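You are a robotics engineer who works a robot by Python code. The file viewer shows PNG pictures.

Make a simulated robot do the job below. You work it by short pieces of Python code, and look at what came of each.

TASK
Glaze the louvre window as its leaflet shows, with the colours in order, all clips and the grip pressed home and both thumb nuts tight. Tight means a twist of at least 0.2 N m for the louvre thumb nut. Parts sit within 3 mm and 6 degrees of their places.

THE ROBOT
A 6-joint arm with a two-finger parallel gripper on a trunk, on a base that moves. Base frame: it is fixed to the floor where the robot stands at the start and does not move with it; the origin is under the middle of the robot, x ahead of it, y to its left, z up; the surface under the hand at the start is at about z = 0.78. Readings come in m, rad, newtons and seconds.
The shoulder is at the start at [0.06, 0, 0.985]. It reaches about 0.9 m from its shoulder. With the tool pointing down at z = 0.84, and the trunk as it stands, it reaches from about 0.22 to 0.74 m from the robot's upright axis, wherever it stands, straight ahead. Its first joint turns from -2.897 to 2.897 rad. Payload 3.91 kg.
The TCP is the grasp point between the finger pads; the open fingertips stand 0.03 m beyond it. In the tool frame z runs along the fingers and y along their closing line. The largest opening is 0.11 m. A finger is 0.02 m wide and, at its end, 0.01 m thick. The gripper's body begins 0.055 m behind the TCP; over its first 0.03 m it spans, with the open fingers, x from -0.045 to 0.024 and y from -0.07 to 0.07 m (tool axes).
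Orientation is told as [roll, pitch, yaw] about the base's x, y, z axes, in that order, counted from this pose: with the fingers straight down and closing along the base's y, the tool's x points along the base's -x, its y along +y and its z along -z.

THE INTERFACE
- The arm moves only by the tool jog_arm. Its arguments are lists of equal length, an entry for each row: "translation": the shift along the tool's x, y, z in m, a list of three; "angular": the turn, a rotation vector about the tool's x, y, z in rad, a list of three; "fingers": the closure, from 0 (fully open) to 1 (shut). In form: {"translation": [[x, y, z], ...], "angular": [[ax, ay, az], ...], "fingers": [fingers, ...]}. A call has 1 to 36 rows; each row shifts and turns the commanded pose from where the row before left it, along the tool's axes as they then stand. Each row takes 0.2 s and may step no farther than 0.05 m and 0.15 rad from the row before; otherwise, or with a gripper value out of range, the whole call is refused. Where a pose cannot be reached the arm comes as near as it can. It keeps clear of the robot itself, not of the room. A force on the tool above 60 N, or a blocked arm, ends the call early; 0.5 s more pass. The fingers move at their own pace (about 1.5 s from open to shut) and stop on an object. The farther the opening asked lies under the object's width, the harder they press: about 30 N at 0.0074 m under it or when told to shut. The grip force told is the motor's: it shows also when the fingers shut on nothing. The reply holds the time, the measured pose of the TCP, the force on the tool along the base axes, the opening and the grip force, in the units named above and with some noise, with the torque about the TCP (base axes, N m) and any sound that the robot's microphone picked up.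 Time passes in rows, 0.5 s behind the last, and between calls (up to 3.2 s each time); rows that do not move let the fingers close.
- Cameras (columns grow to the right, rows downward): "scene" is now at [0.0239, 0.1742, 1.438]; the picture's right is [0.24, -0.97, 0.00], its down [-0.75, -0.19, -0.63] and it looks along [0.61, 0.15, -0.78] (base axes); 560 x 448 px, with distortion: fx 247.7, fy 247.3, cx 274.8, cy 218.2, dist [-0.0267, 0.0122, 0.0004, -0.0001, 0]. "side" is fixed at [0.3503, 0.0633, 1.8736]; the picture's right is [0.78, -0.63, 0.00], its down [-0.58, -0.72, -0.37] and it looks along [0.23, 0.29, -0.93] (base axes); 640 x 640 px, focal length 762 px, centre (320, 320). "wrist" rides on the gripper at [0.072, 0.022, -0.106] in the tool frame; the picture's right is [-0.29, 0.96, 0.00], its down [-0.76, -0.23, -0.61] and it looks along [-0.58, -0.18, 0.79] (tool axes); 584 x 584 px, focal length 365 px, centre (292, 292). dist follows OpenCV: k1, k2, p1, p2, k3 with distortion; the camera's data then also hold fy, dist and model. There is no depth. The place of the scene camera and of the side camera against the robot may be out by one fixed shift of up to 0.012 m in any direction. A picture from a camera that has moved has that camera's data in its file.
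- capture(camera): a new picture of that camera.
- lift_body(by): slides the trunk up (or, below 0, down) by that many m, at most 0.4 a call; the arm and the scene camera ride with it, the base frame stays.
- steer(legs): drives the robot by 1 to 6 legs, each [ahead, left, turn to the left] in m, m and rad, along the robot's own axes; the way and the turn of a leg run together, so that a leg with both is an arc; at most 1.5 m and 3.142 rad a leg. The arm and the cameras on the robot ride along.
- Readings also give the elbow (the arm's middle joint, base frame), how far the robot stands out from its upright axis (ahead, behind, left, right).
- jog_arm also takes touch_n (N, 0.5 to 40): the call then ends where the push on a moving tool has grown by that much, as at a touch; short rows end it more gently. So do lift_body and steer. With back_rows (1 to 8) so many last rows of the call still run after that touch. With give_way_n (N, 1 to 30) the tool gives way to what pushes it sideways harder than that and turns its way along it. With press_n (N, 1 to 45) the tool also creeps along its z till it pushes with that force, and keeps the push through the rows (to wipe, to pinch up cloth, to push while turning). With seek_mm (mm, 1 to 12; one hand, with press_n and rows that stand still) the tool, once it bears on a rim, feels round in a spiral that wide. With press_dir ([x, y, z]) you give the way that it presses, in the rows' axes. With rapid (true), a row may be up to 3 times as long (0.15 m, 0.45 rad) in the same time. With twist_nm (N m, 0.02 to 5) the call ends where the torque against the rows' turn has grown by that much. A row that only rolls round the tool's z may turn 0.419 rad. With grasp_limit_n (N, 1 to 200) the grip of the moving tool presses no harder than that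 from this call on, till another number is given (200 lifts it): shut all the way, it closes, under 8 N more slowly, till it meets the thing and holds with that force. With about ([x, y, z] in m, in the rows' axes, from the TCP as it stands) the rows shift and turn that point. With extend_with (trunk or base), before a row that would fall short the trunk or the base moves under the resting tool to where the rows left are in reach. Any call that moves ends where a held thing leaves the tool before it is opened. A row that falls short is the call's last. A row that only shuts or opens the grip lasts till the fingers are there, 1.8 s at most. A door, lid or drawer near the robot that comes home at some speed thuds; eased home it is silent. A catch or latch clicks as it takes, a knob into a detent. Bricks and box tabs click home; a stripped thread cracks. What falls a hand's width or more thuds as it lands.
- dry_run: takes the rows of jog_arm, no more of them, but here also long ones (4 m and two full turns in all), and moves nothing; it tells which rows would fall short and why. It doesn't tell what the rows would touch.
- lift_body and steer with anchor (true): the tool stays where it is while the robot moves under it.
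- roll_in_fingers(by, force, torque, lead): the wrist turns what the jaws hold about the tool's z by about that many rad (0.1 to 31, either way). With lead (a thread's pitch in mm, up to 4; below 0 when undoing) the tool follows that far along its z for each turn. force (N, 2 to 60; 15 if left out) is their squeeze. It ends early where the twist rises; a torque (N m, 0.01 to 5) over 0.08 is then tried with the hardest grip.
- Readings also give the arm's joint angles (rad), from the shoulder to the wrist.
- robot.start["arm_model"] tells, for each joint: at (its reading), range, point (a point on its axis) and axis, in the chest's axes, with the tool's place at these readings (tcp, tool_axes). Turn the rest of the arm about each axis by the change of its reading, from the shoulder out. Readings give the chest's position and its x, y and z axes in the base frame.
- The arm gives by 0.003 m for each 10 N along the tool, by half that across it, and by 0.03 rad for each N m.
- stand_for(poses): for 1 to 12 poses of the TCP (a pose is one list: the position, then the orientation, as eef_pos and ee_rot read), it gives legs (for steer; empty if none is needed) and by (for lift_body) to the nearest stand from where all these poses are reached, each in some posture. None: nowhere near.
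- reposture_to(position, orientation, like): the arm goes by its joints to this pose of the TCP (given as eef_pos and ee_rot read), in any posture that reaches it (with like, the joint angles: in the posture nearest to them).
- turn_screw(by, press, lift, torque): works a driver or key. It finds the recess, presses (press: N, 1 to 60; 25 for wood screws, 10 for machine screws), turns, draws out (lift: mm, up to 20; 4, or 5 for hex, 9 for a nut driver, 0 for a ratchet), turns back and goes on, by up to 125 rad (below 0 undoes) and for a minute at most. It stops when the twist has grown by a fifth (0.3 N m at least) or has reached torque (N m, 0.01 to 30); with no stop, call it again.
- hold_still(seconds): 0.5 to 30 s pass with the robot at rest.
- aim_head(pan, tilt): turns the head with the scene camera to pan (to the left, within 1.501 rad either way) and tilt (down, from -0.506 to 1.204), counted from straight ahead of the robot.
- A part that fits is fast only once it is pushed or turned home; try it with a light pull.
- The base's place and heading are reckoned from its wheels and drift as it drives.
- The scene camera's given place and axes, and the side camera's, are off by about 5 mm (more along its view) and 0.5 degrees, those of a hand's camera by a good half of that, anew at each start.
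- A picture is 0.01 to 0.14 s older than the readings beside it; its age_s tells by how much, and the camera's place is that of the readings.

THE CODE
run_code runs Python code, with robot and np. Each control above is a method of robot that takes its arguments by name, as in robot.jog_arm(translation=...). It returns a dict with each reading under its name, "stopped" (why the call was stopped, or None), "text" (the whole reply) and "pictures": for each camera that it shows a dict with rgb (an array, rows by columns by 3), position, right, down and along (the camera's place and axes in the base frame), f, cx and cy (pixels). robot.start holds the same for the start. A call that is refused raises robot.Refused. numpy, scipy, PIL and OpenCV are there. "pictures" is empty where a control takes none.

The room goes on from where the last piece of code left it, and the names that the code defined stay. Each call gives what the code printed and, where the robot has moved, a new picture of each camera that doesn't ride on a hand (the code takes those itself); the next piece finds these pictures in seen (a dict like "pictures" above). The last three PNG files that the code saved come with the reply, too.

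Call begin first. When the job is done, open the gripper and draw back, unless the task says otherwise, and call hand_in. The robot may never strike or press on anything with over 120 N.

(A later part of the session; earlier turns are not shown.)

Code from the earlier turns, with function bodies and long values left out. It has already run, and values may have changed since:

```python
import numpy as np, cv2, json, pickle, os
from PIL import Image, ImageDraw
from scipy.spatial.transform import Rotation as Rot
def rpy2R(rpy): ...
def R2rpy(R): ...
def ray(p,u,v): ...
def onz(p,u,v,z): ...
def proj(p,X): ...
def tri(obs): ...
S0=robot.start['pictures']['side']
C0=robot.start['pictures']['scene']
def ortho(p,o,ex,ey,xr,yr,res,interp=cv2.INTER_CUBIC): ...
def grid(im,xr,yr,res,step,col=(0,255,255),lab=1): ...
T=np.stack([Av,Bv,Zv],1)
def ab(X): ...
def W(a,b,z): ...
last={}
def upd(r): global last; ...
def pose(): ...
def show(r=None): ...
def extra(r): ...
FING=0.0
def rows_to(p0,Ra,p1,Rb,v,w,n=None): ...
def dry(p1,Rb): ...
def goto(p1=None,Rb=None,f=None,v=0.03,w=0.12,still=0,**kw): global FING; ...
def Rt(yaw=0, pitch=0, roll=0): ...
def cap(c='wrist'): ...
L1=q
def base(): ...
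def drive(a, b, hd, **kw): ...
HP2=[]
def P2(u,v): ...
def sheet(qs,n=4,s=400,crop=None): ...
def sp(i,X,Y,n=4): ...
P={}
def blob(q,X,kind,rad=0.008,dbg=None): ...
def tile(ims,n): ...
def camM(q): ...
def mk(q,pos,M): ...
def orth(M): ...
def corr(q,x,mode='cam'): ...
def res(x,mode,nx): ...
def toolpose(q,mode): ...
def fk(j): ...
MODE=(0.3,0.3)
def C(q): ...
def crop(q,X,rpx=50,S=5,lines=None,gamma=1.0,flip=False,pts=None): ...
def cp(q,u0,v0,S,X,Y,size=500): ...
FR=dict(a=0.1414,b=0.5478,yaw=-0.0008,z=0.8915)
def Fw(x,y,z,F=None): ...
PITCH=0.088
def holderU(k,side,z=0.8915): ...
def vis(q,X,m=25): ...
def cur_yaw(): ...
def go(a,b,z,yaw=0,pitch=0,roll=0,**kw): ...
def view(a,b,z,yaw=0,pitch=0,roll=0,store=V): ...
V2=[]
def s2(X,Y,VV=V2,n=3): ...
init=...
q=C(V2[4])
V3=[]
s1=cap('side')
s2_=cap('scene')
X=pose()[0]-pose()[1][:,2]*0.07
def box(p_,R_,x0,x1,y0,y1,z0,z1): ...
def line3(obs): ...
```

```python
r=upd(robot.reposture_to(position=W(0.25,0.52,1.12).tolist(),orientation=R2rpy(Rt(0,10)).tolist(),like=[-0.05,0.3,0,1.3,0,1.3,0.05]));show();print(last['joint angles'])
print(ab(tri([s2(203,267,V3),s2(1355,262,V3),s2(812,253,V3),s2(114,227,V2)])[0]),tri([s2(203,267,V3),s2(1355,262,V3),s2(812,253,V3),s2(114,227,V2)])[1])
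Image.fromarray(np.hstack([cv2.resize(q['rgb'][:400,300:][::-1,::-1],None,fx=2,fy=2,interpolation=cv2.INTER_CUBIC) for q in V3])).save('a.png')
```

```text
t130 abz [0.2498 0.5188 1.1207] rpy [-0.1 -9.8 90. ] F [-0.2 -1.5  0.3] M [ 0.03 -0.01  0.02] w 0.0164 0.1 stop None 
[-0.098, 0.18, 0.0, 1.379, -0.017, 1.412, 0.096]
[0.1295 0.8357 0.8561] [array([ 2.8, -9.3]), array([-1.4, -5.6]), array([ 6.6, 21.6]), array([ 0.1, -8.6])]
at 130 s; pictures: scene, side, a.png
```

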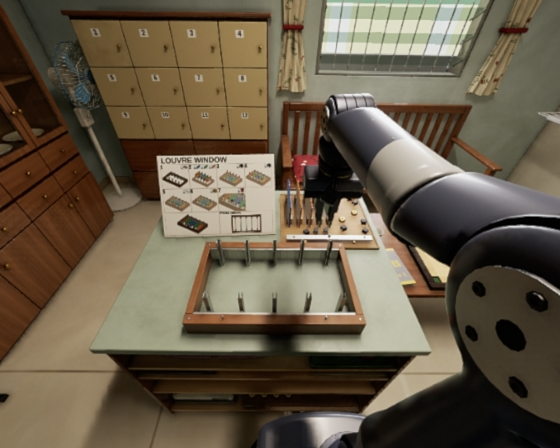

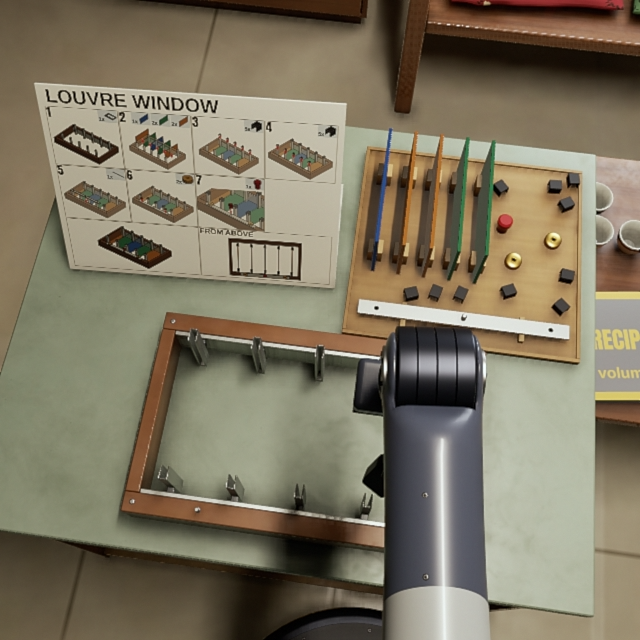

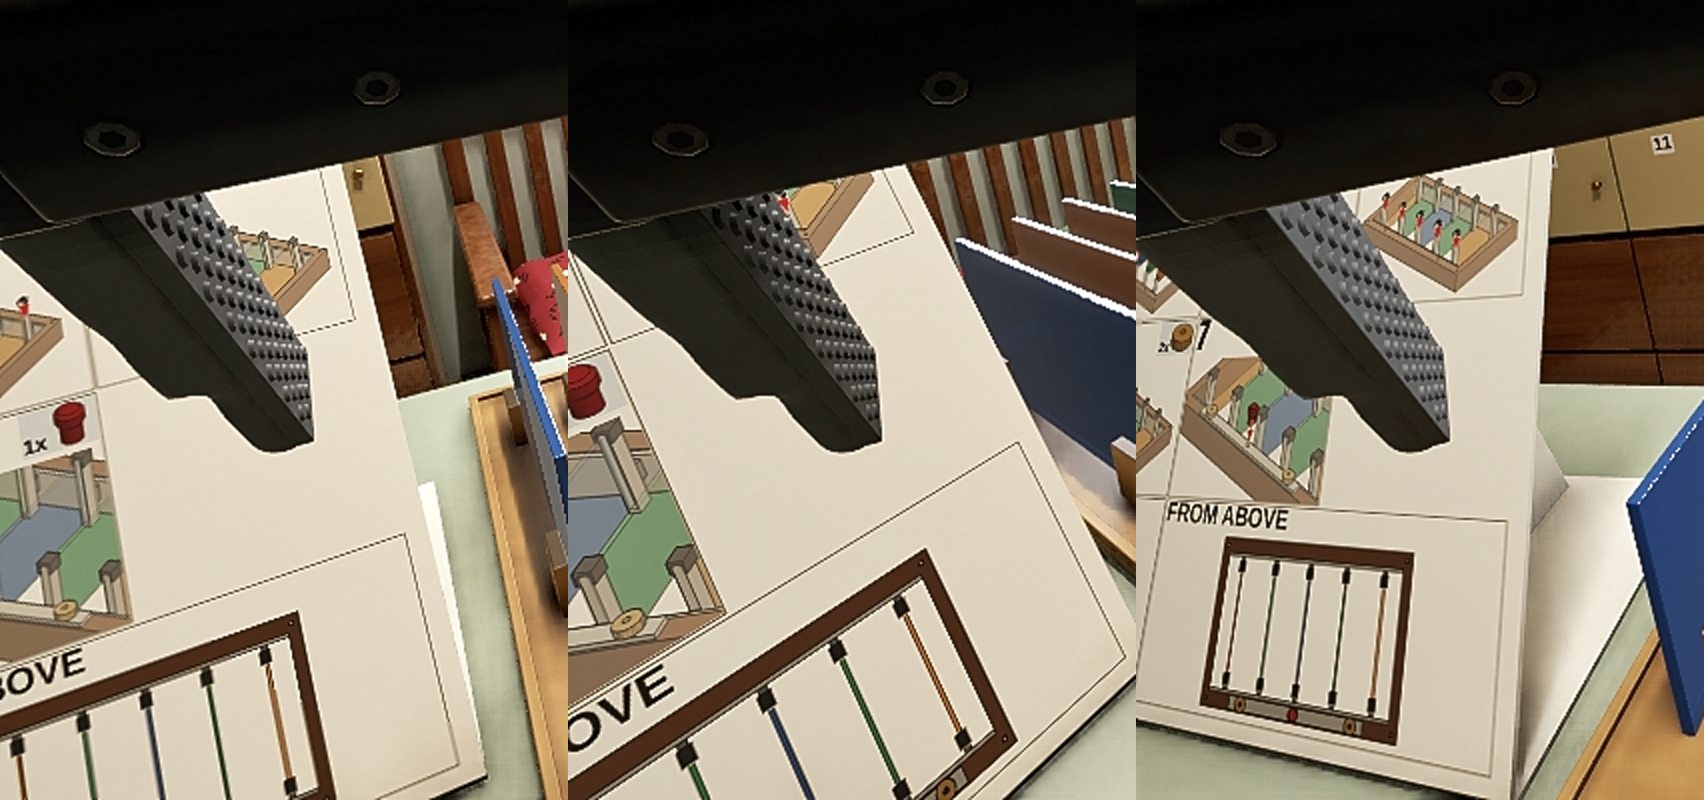

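```python
def s3(X,Y):
    i=int(X//568);return (C(V3[i]),583-(X%568-0.5)/2,399-(Y-0.5)/2)
for k,o in dict(box=[(405,534),(1019,442),(1507,519)],box4=[(355,319),(913,232),(1523,294)],br=[(487,777),(1516,800)]).items():
    X,e=tri([s3(*xy) for xy in o]);print(k,ab(X),np.abs(e).max())
line3([(s3(340,166),s3(487,777)),(s3(910,166),s3(1136,630)),(s3(1553,152),s3(1518,790))])
```

```text
box [0.1331 0.8319 0.8668] 1.5
box4 [0.1307 0.8772 0.9434] 1.1
br [0.1448 0.788  0.7845] 0.7
[0.0447 1.0416 0.79  ] [ 0.0718 -0.075  -0.0558]
[0.1044 0.9469 0.9   ] [ 0.0264 -0.0275 -0.0205]
[0.1315 0.9039 0.95  ] [ 0.0057 -0.006  -0.0044]
[0.1586 0.8609 1.    ] [-0.0149  0.0156  0.0116]
[0.1857 0.8178 1.05  ] [-0.0356  0.0372  0.0277]
at 130 s; pictures: none, as the robot has not moved
```

```python
def fw(w): return float(1-w/0.11)
def est(n=1):
    q=cap();return toolpose(q,MODE),q
def fine(p1,Rb,n=2,tol=0.0005):
    # small corrections toward a pose using the blended estimate
    for i in range(n):
        (p_,R_),q=est();dp=p1-p_;rv=Rot.from_matrix(R_.T@Rb).as_rotvec()
        if np.linalg.norm(dp)<tol and np.linalg.norm(rv)<0.002: break
        g=0.8 if i==0 else 0.5
        upd(robot.jog_arm(translation=[(R_.T@dp*g).tolist(),[0,0,0]],angular=[(rv*g).tolist(),[0,0,0]],fingers=[FING]*2))
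    return est()
def slatbox(a,b,ztop,yaw=0,L=0.2,H=0.1,t=0.005):
    R_=T@Rot.from_euler('z',yaw).as_matrix()
    return box(W(a,b,ztop),R_,-t/2,t/2,-L/2,L/2,-H,0)
def full(q,lines=None,S=2,gamma=0.8,pts=None):
    im=cv2.resize(q['rgb'][:400],None,fx=S,fy=S,interpolation=cv2.INTER_CUBIC);im=(255*(im/255.)**gamma).astype(np.uint8)
    for L in lines or []:
        L=np.array(L);L=np.concatenate([np.linspace(L[i],L[i+1],12) for i in range(len(L)-1)])
        ok=(L-q['position'])@q['along']>0.015
        if ok.sum()<2: continue
        uv=proj(q,L[ok])*S+(S-1)/2
        cv2.polylines(im,[(uv*16).astype(np.int32)],False,(0,255,255),1,cv2.LINE_AA,4)
    for X_ in pts if pts is not None else []:
        uv=proj(q,X_)[0]*S+(S-1)/2;cv2.drawMarker(im,(int(round(uv[0])),int(round(uv[1]))),(255,0,255),cv2.MARKER_CROSS,11,1)
    return np.ascontiguousarray(im[::-1,::-1])
def save(im,n='a.png'): Image.fromarray(im).save(n)
SL={'B':0.2012,'O1':0.2414,'O2':0.2816,'G1':0.3212,'G2':0.3610}
SB=0.923;SZ=0.8865;SYAW=-0.006;TH_S=38
Rs=Rt(np.degrees(SYAW),TH_S)
go(0.2816,0.80,1.0,0,TH_S,f=fw(0.026))
goto(W(0.2816,0.89,0.935),Rs,still=1)
(p_,R_),q=fine(W(0.2816,0.89,0.935),Rs);show()
save(full(C(q),sum([slatbox(a,SB,SZ,SYAW) for a in SL.values()],[]),pts=[p_+R_@np.array([x,y,0.03]) for x in(-0.01,0.01) for y in (-0.013,0.013)]))
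```

```text
t135 abz [0.2811 0.8903 0.9357] rpy [ -0.1 -38.1  89.9] F [-0.3 -0.6 -0.2] M [ 0.02  0.01 -0.01] w 0.0262 0.1 stop None joints allow a turn about the tool's z of: [2.967, -2.967]
at 135 s; pictures: scene, side, a.png
```

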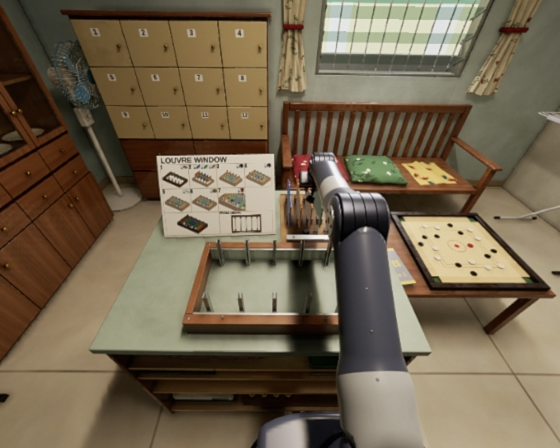

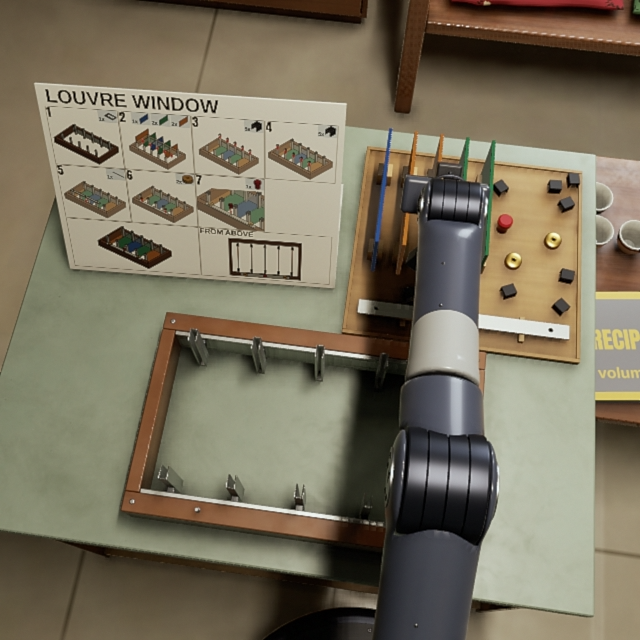

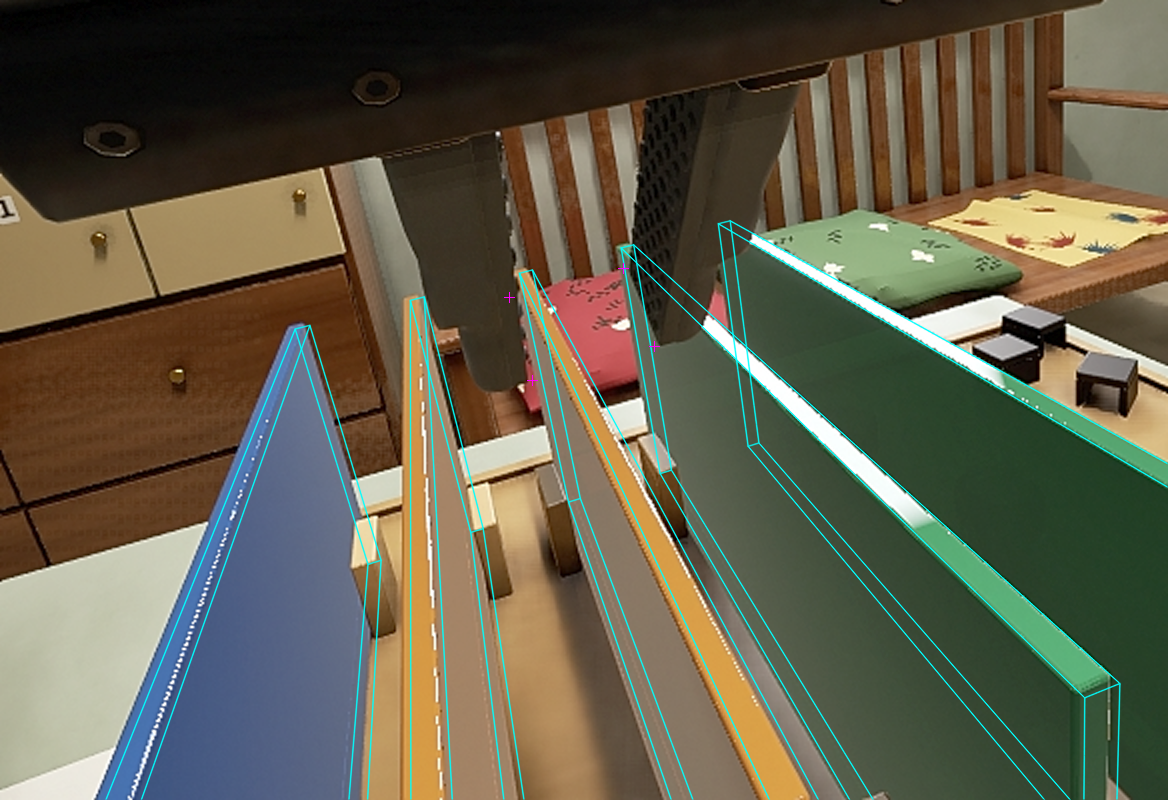

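```python
def grip(f=1.0,n=2,**kw):
    global FING
    FING=f
    return upd(robot.jog_arm(translation=[[0,0,0]]*n,angular=[[0,0,0]]*n,fingers=[f]*n,**kw))
def force(s=0.6):
    r=upd(robot.hold_still(seconds=s));return ab(r['ft_force']),ab(r['torque'])
def rel(d,v=0.02,still=0,**kw):
    # shift in table axes, no turn
    p0,Ra=pose();d=W(*d);n=max(1,int(np.ceil(np.linalg.norm(d)/v-1e-9)))
    tr=[(Ra.T@d/n).tolist()]*n+[[0,0,0]]*still
    return upd(robot.jog_arm(translation=tr,angular=[[0,0,0]]*len(tr),fingers=[FING]*len(tr),**kw))
tg=W(0.2812,0.914,0.885)
goto(tg,Rs,v=0.01,touch_n=5);show()
(p_,R_),q=fine(tg,Rs);print(ab(p_),force())
grip(1.0,4);show();print(force())
(p_,R_),q=est();print(ab(p_));qg=q
save(full(C(q),slatbox(0.2812,SB,SZ,SYAW,t=0.004)))
```

```text
t138 abz [0.2816 0.916  0.8826] rpy [  0.3 -37.9  89.3] F [-1.  -0.2  0. ] M [ 0.02 -0.01 -0.01] w 0.0262 0.0 stop None joints allow a turn about the tool's z of: [2.967, -2.967]
[0.2811 0.9144 0.8855] (array([ 0.0806, -0.3514,  0.1   ]), array([-0.0008,  0.0283,  0.04  ]))
t141 abz [0.2809 0.9144 0.8858] rpy [ -0.3 -37.8  89.9] F [-0.5  1.2 -0.3] M [-0.02  0.08  0.06] w 0.0053 30.0 stop None mean force: [-0.37, 0.07, 0.25] | joints allow a turn about the tool's z of: [2.967, -2.967]
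(array([-0.0529, -0.6381,  0.7   ]), array([0.2254, 0.0346, 0.02  ]))
[0.2805 0.9143 0.8856]
at 142 s; pictures: scene, side, a.png
```

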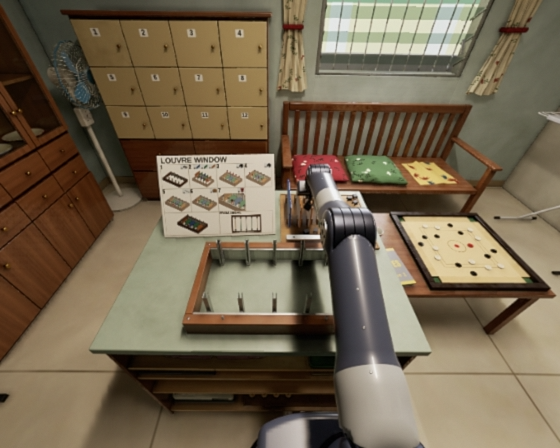

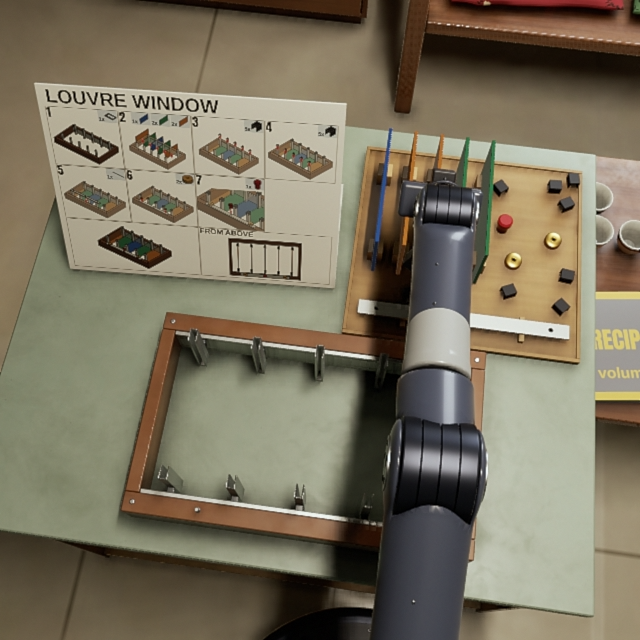

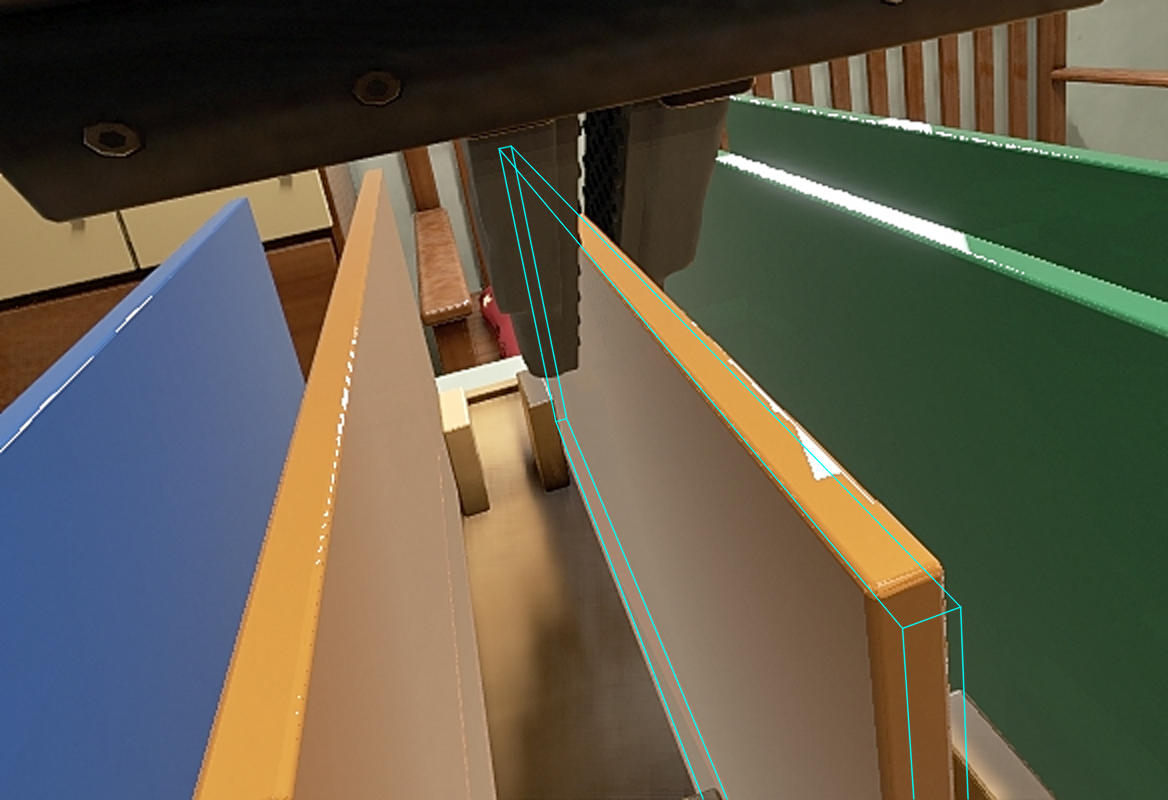

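```python
pg,Rg=toolpose(qg,MODE)
rel([0,0,0.045],v=0.008);show();print(force())
rel([0,-0.01,0.02]);
goto(W(0.2812,0.84,1.02),Rs);show()
Rf=Rt(np.degrees(FR['yaw']),TH_S)
dB=-0.009
tg=Fw(2*PITCH,dB,1.003)
goto(tg+[0,0,0.017],Rf);goto(tg,Rf,v=0.01)
(p_,R_),q=fine(tg,Rf);show();print(ab(p_),force())
def tool2w(L,p_,R_): return [[p_+R_@x for x in l] for l in L]
def w2tool(L,p_,R_): return [[R_.T@(x-p_) for x in l] for l in L]
SLT=w2tool(slatbox(0.009,0.009,0.0015,0),W(0.009,0,0),Rt(0,TH_S))
qs=cap('side')
save(full(C(q),tool2w(SLT,p_,R_)+[holderU(4,1),holderU(4,-1),holderU(3,1)]))
save(crop(qs,Fw(2*PITCH,0,0.9),130,3),'b.png')
```

```text
t143 abz [0.2809 0.9132 0.929 ] rpy [ -0.4 -37.9  89.9] F [-0.2  0.1 -1.1] M [-0.05 -0.02  0.  ] w 0.0053 30.2 stop None joints allow a turn about the tool's z of: [2.967, -2.967]
(array([ 0.1335,  0.2867, -3.6   ]), array([-0.0065, -0.0214,  0.    ]))
t146 abz [0.2838 0.8394 1.0249] rpy [  0.3 -38.1  89.4] F [-0.3  0.1 -3.7] M [-0.01  0.03  0.01] w 0.0053 29.6 stop None joints allow a turn about the tool's z of: [2.967, -2.967]
t151 abz [0.317  0.54   1.0032] rpy [ -0.4 -37.8  89.8] F [-0.6 -0.3 -3.2] M [-0.04  0.01  0.01] w 0.0053 30.1 stop None joints allow a turn about the tool's z of: [3.142, -2.793]
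[0.3168 0.54   1.0032] (array([-0.0079,  0.2827, -2.6   ]), array([ 0.013 ,  0.0428, -0.01  ]))
at 151 s; pictures: scene, side, a.png, b.png
```

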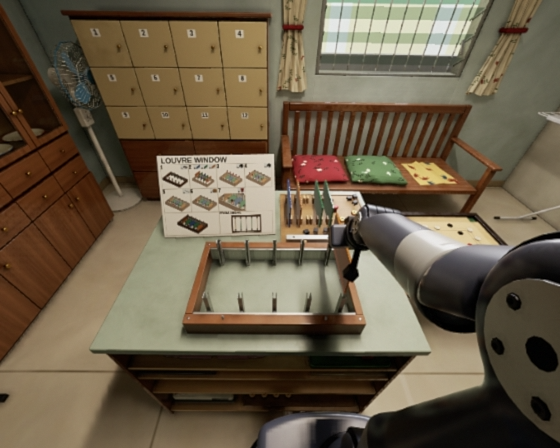

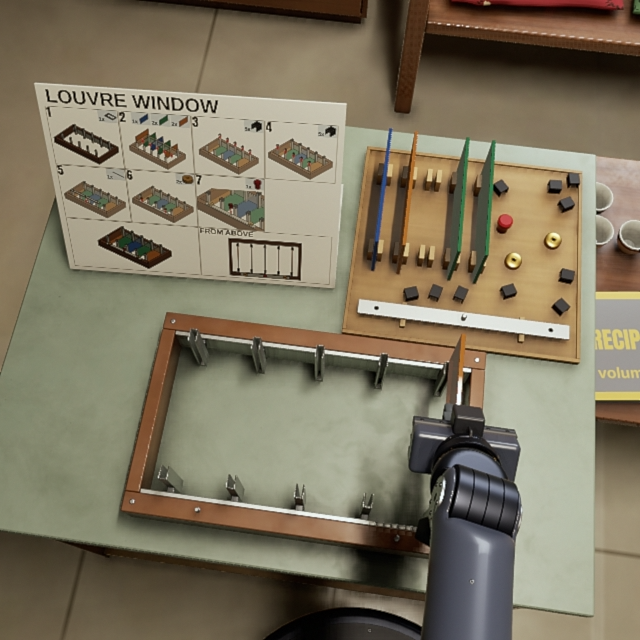

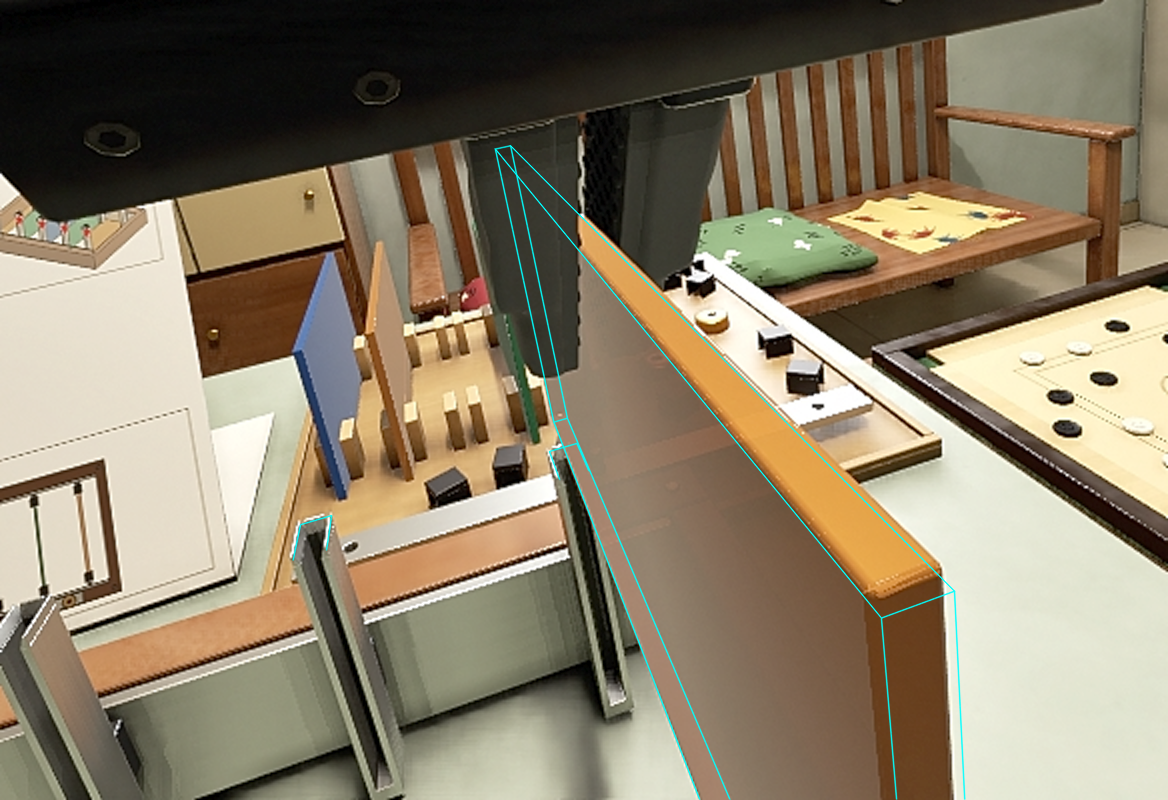

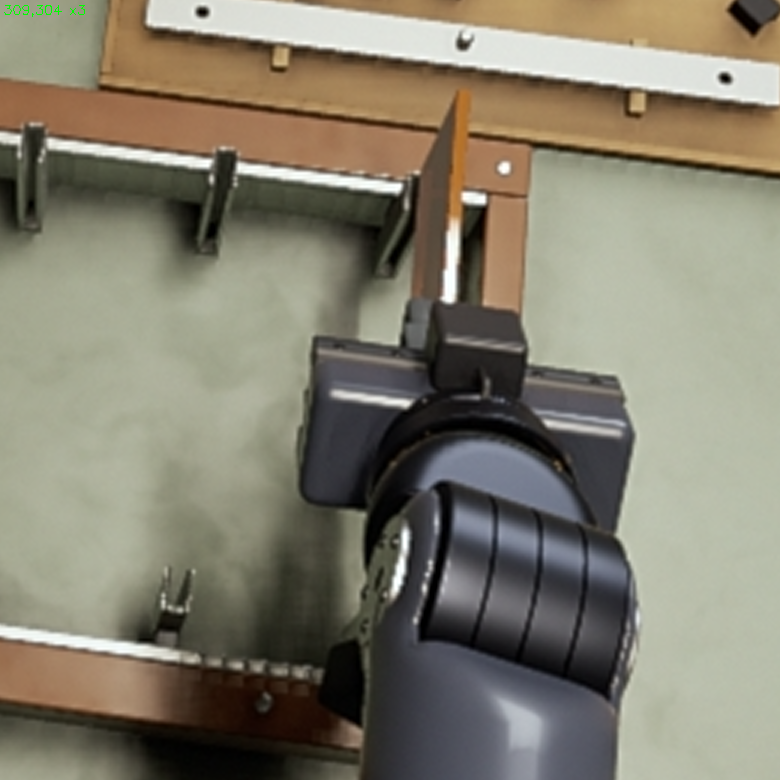

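```python
def fmean(n=3):
    r=upd(robot.jog_arm(translation=[[0,0,0]]*n,angular=[[0,0,0]]*n,fingers=[FING]*n))
    return ab(r['mean force']) if 'mean force' in r else ab(r['ft_force']),ab(r['torque'])
rel([0,-0.0018,0]);print(fmean())
rel([0,0,-0.03],v=0.003,touch_n=3);show();print(fmean())
(p_,R_),q=est();print(ab(p_))
save(full(C(q),tool2w(SLT,p_,R_)+[holderU(4,1),holderU(4,-1),holderU(3,1)])[300:,300:1000])
```

```text
(array([ 0.1009, -0.0679, -2.72  ]), array([-0.0271, -0.0432, -0.03  ]))
t155 abz [0.3152 0.5363 0.9836] rpy [ -0.6 -37.8  90.1] F [ 1.4 -0.4 -2.8] M [-0.05 -0.09  0.08] w 0.0053 29.7 stop stopped in row 8: the force on the tool changed by as much as was asked; the commanded pose now lies on the row's line, as far along as the tool got joints allow a turn about the tool's z of: [3.142, -2.793] | stopped in row 8: the force on the tool changed by as much as was asked; the commanded pose now lies on the row's line, as far along as the tool got
(array([ 1.3417, -0.677 , -3.13  ]), array([-0.1035, -0.0948,  0.09  ]))
[0.3159 0.5374 0.9847]
at 155 s; pictures: scene, side, a.png
```

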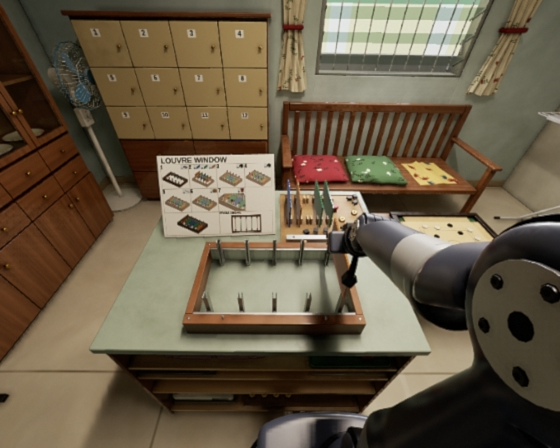

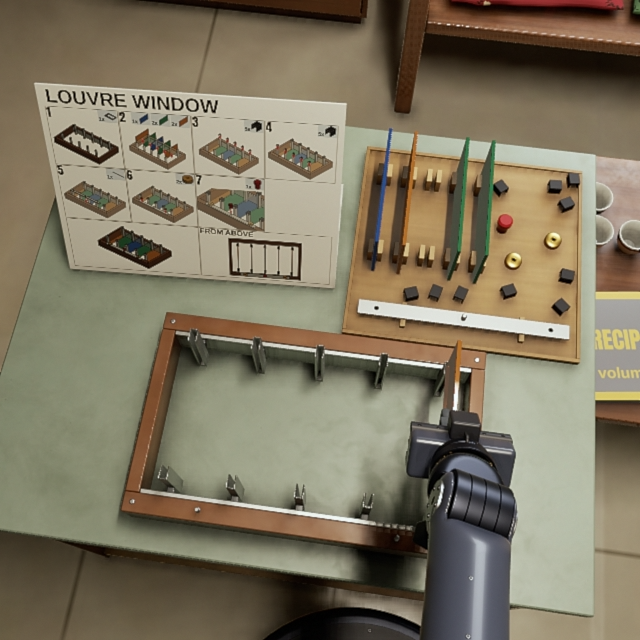

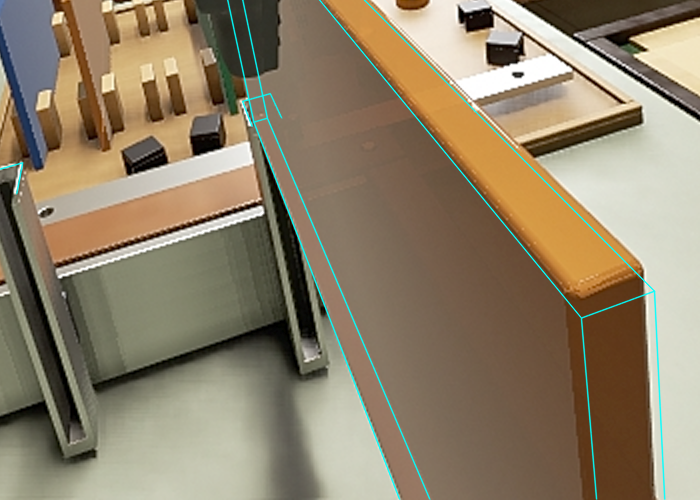

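```python
def step(d,rv=(0,0,0),v=0.003,still=0,**kw):
    p0,Ra=pose();d=W(*d);n=max(1,int(np.ceil(np.linalg.norm(d)/v-1e-9)))
    tr=[(Ra.T@d/n).tolist()]*n+[[0,0,0]]*still;an=[(Ra.T@W(*rv)/n).tolist()]*n+[[0,0,0]]*still
    return upd(robot.jog_arm(translation=tr,angular=an,fingers=[FING]*len(tr),**kw))
def wrench(n=2):
    Fs=[];Ms=[]
    for i in range(n):
        F,M=fmean(3);Fs.append(F);Ms.append(M)
    return np.mean(Fs,0),np.mean(Ms,0)
def db(x,t): return np.sign(x)*np.maximum(np.abs(x)-t,0)
def slide_down(zend,F0,M0=np.zeros(3),dz=0.012,nmax=20,touch=4):
    for i in range(nmax):
        F,M=wrench();F=F-F0;M=M-M0;z=pose()[0][2]
        print(ab(pose()[0]),F.round(1),M.round(2),'touch' if last_stop[0] else '')
        if z<zend+0.006 and F[2]>2.0: return True
        if z<zend-0.003 or F[2]>9: return False
        c=np.clip(db(F,0.25)*0.0003,-0.001,0.001);rv=np.clip(db(M,0.03)*0.03,-0.005,0.005)
        if np.abs(c[:2]).max()>0.0001 or np.abs(rv).max()>0.001: step([c[0],c[1],0],rv)
        r=step([0,0,-max(0.002,min(dz,z-zend))],touch_n=touch,v=0.003 if z-zend>0.015 else 0.001);last_stop[0]=bool(r['stopped'])
    return False
last_stop=[False]
step([0.0007,-0.0004,0],[0,0,0.003])
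print(slide_down(0.92,np.array([0,0,-2.85]),nmax=5))
```

```text
[0.316  0.5378 0.9845] [0.2 0.1 0.4] [-0.04  0.01  0.  ] 
[0.3171 0.5387 0.9738] [0.  0.3 0.2] [-0.03  0.01  0.  ] 
[0.3172 0.5383 0.9623] [ 0.6 -0.2 -0.2] [-0.03 -0.07  0.06] 
[0.3176 0.5389 0.9498] [0.2 0.2 0.3] [-0.02  0.01  0.02] 
[0.3162 0.5377 0.9374] [ 1.  -0.3 -0.1] [-0.05 -0.02  0.02] 
False
at 170 s; pictures: scene, side
```

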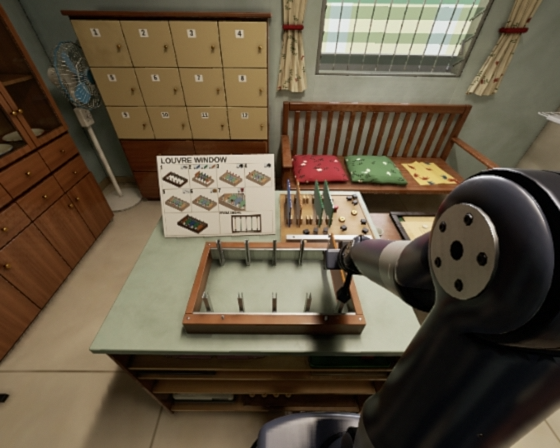

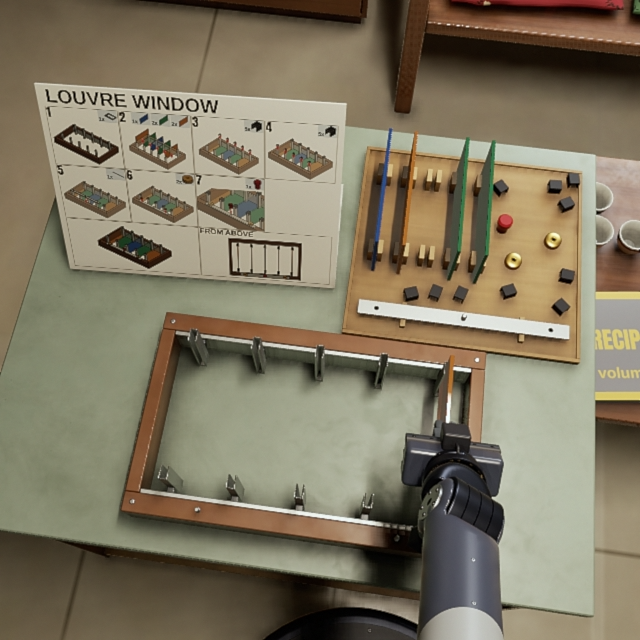

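```python
print(slide_down(0.884,np.array([0,0,-2.85]),nmax=9));show()
(p_,R_),q=est();print(ab(p_))
save(full(C(q),[holderU(4,1),holderU(4,-1),holderU(3,1)]))
```

```text
[0.3159 0.5407 0.9242] [ 1.1 -1.   0.3] [-0.03 -0.05 -0.02] 
[0.317  0.539  0.9135] [-0.  -0.1  0.3] [-0.05 -0.   -0.02] 
[0.3181 0.5386 0.9015] [-0.9 -0.3  0.2] [-0.03  0.05  0.03] 
[0.3184 0.5384 0.8875] [-0.3  0.   0.1] [-0.03  0.02  0.  ] 
[0.3177 0.5388 0.887 ] [-1.5 -0.2  1.8] [0.1  0.06 0.06] 
[0.3177 0.5393 0.8869] [-1.6 -0.6  0.5] [-0.02  0.    0.  ] touch
[0.3172 0.539  0.8867] [-0.7 -3.2  1.5] [0.11 0.01 0.06] 
[0.3157 0.538  0.8868] [ 0.1 -0.1  0.4] [-0.03 -0.01 -0.  ] touch
[0.3156 0.5374 0.8868] [1.3 0.3 0.1] [-0.02  0.02  0.  ] touch
False
t196 abz [0.3171 0.5368 0.8852] rpy [ -0.4 -38.2  90.1] F [ 0.6  0.  -3.4] M [-0.01 -0.    0.02] w 0.0053 30.5 stop stopped in row 3: the force on the tool changed by as much as was asked; the commanded pose now lies on the row's line, as far along as the tool got joints allow a turn about the tool's z of: [4.887, -1.571] | stopped in row 3: the force on the tool changed by as much as was asked; the commanded pose now lies on the row's line, as far along as the tool got
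[0.3169 0.5371 0.8857]
at 196 s; pictures: scene, side, a.png
```

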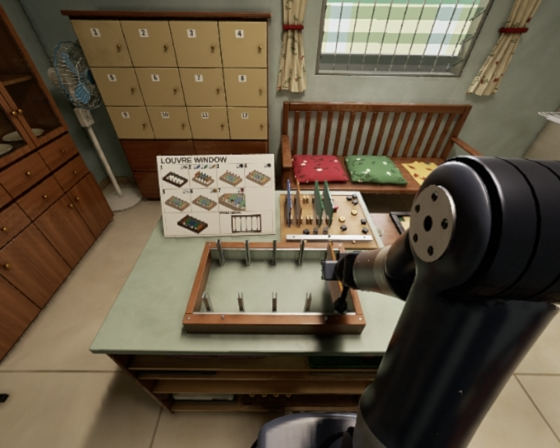

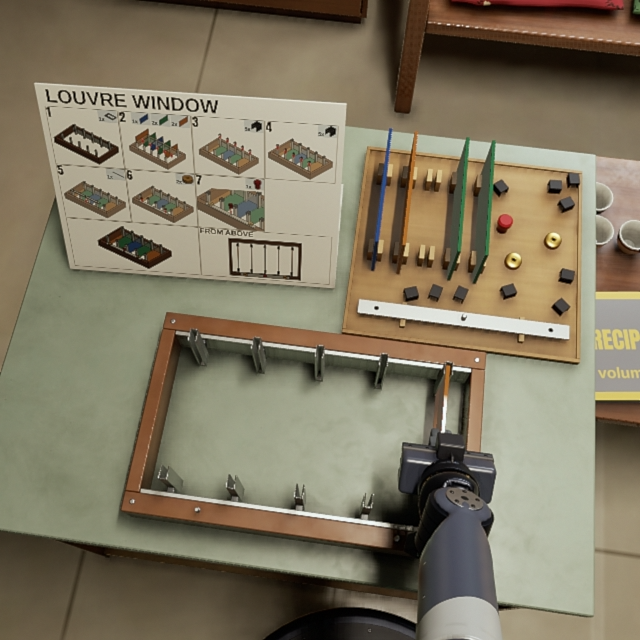

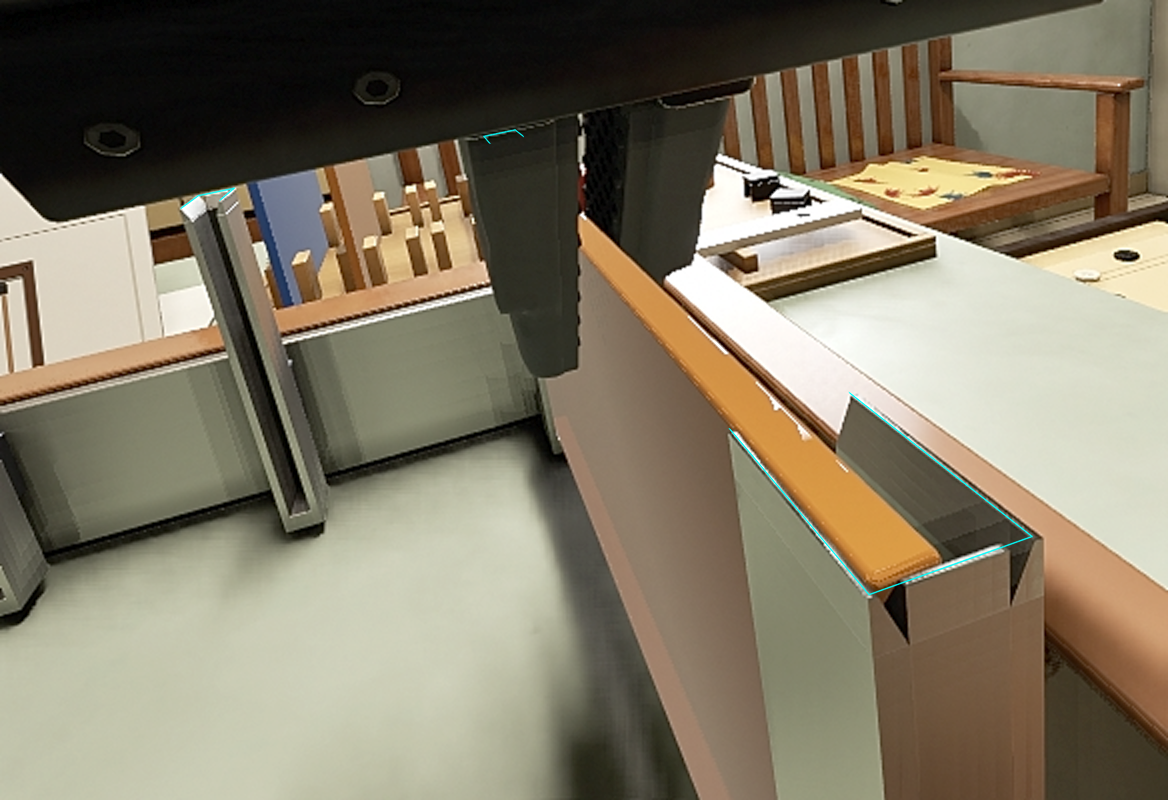

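```python
print(last['joint angles'])
step([0,0,-0.0015]);print(ab(pose()[0]),wrench())
grip(fw(0.03),3);show()
rel([0,0,0.07],v=0.015);show();print(last['joint angles'])
(p_,R_),q=est()
save(full(C(q),slatbox(FR['a']+2*PITCH,FR['b'],0.888)))
```

```text
[0.101, 0.403, 0.0, 2.075, 1.63, 0.058, -1.712]
[0.3172 0.5374 0.8852] (array([ 1.0144, -1.2414, -0.135 ]), array([ 0.1244, -0.0213, -0.01  ]))
t199 abz [0.3162 0.5381 0.8835] rpy [ -0.3 -37.9  90.2] F [-0.  -0.8  0.6] M [ 0.01 -0.02 -0.01] w 0.0302 0.1 stop None mean force: [-0.27, -0.44, 0.4] | joints allow a turn about the tool's z of: [4.887, -1.396]
t201 abz [0.3166 0.5368 0.9545] rpy [ -0.5 -38.2  90.1] F [-0.1 -0.6  0.7] M [0.02 0.01 0.01] w 0.0302 0.0 stop None joints allow a turn about the tool's z of: [3.316, -2.618]
[0.101, 0.225, 0.0, 2.011, 0.241, 0.248, -0.314]
at 201 s; pictures: scene, side, a.png
```

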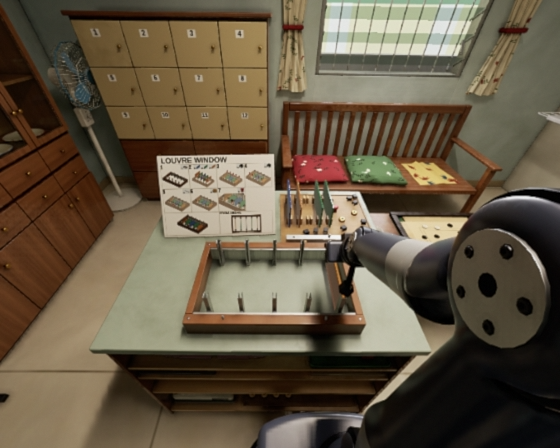

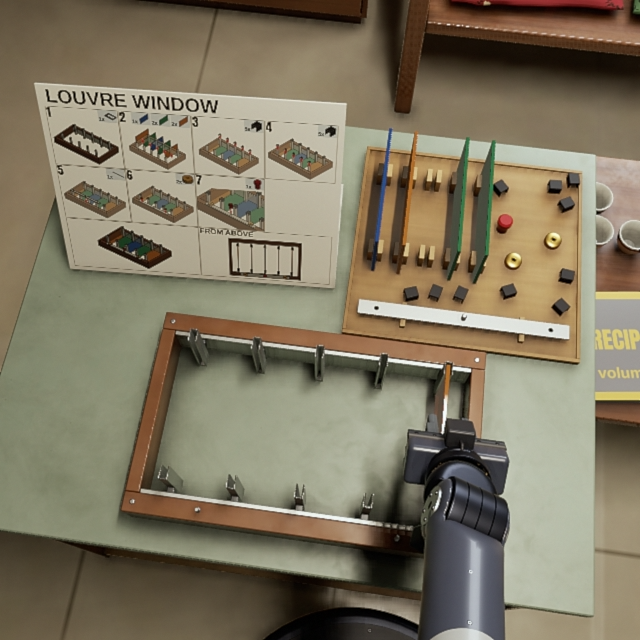

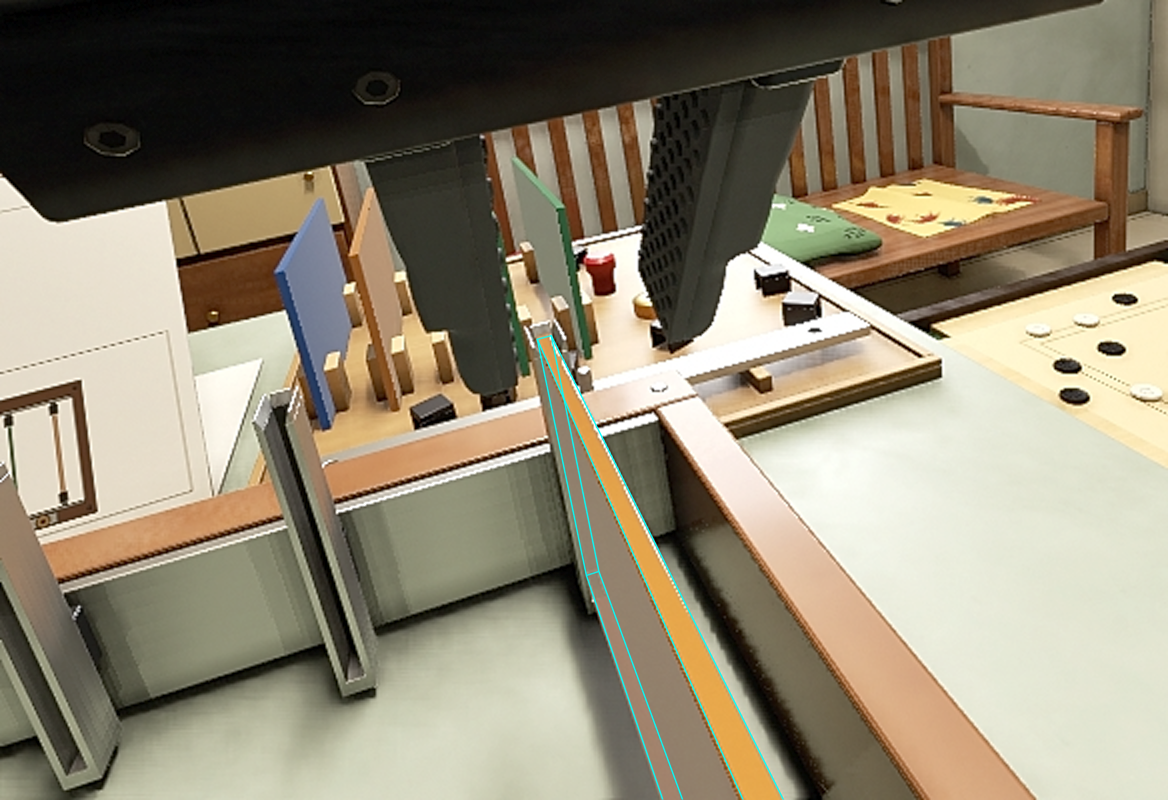

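```python
def trunk(zc):
    d=zc-last['chest position'][2]
    if abs(d)>0.01:
        r=upd(robot.lift_body(by=float(d),anchor=True))
        if r['stopped']: show()
def pick_slat(a,th=TH_S,db_=-0.009):
    Rs=Rt(np.degrees(SYAW),th)
    goto(W(a,0.70,1.02),Rs,f=fw(0.026));trunk(0.985)
    goto(W(a,0.85,0.97),Rs)
    goto(W(a,0.89,0.935),Rs,still=1);fine(W(a,0.89,0.935),Rs)
    tg=W(a,SB+db_,0.885)
    r=goto(tg,Rs,v=0.01,touch_n=5)
    assert not r['stopped'],r['text']
    (p_,R_),q=fine(tg,Rs,3)
    grip(1.0,4);print('grip',last['grip_width'],ab(p_),wrench(1))
    assert 0.004<last['grip_width']<0.007
    rel([0,0,0.045],v=0.008);rel([0,-0.01,0.02])
    goto(W(a,0.84,1.02),Rs);goto(W(a,0.56,1.04),Rs)
    trunk(0.865)
    return wrench(3)
def over_holder(k,th=TH_S,db_=-0.0103):
    Rf=Rt(np.degrees(FR['yaw'])+0.1,th)
    tg=Fw((k-2)*PITCH,db_,1.000)
    goto(tg+[0,0,0.025],Rf);goto(tg,Rf,v=0.01,still=1)
    (p_,R_),q=fine(tg,Rf,3);print(ab(p_)-ab(tg),last['joint angles'])
    return full(C(q),tool2w(SLT,p_,R_)+[holderU(j,1) for j in range(5)])
def seat(F0,M0):
    r=step([0,0,-0.022],touch_n=4);last_stop[0]=bool(r['stopped'])
    for i in range(24):
        F,M=wrench(1);F=F-F0;M=M-M0;z=pose()[0][2]
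        print(ab(pose()[0]),F.round(1),M.round(2),'touch' if last_stop[0] else '')
        if z<0.890 and (last_stop[0] or F[2]>2): return True
        if z<0.880 or F[2]>9: return False
        c=np.clip(db(F,0.35)*0.0003,-0.001,0.001);rv=np.clip(db(M,0.05)*0.03,-0.005,0.005)
        if np.abs(c[:2]).max()>0.0001 or np.abs(rv).max()>0.001: step([c[0],c[1],0],rv)
        r=step([0,0,-(min(0.016,z-0.890) if z>0.894 else 0.008)],touch_n=4,v=0.003 if z>0.894 else 0.001);last_stop[0]=bool(r['stopped'])
    return False
def let_go():
    step([0,0,-0.001]);grip(fw(0.03),3);rel([0,0,0.08],v=0.015);show()
F0,M0=pick_slat(0.3605);print(F0,M0)
save(over_holder(3))
```

```text
grip 0.0054 [0.3602 0.9145 0.8838] (array([-0.1716,  0.0659,  0.61  ]), array([0.1551, 0.0185, 0.    ]))
[-0.1177  0.1618 -2.6567] [ 0.0048 -0.0046  0.0067]
[ 0.      0.0008 -0.0006] [-0.187, 0.009, 0.0, 1.681, -0.164, 0.808, 0.264]
at 229 s; pictures: scene, side, a.png
```

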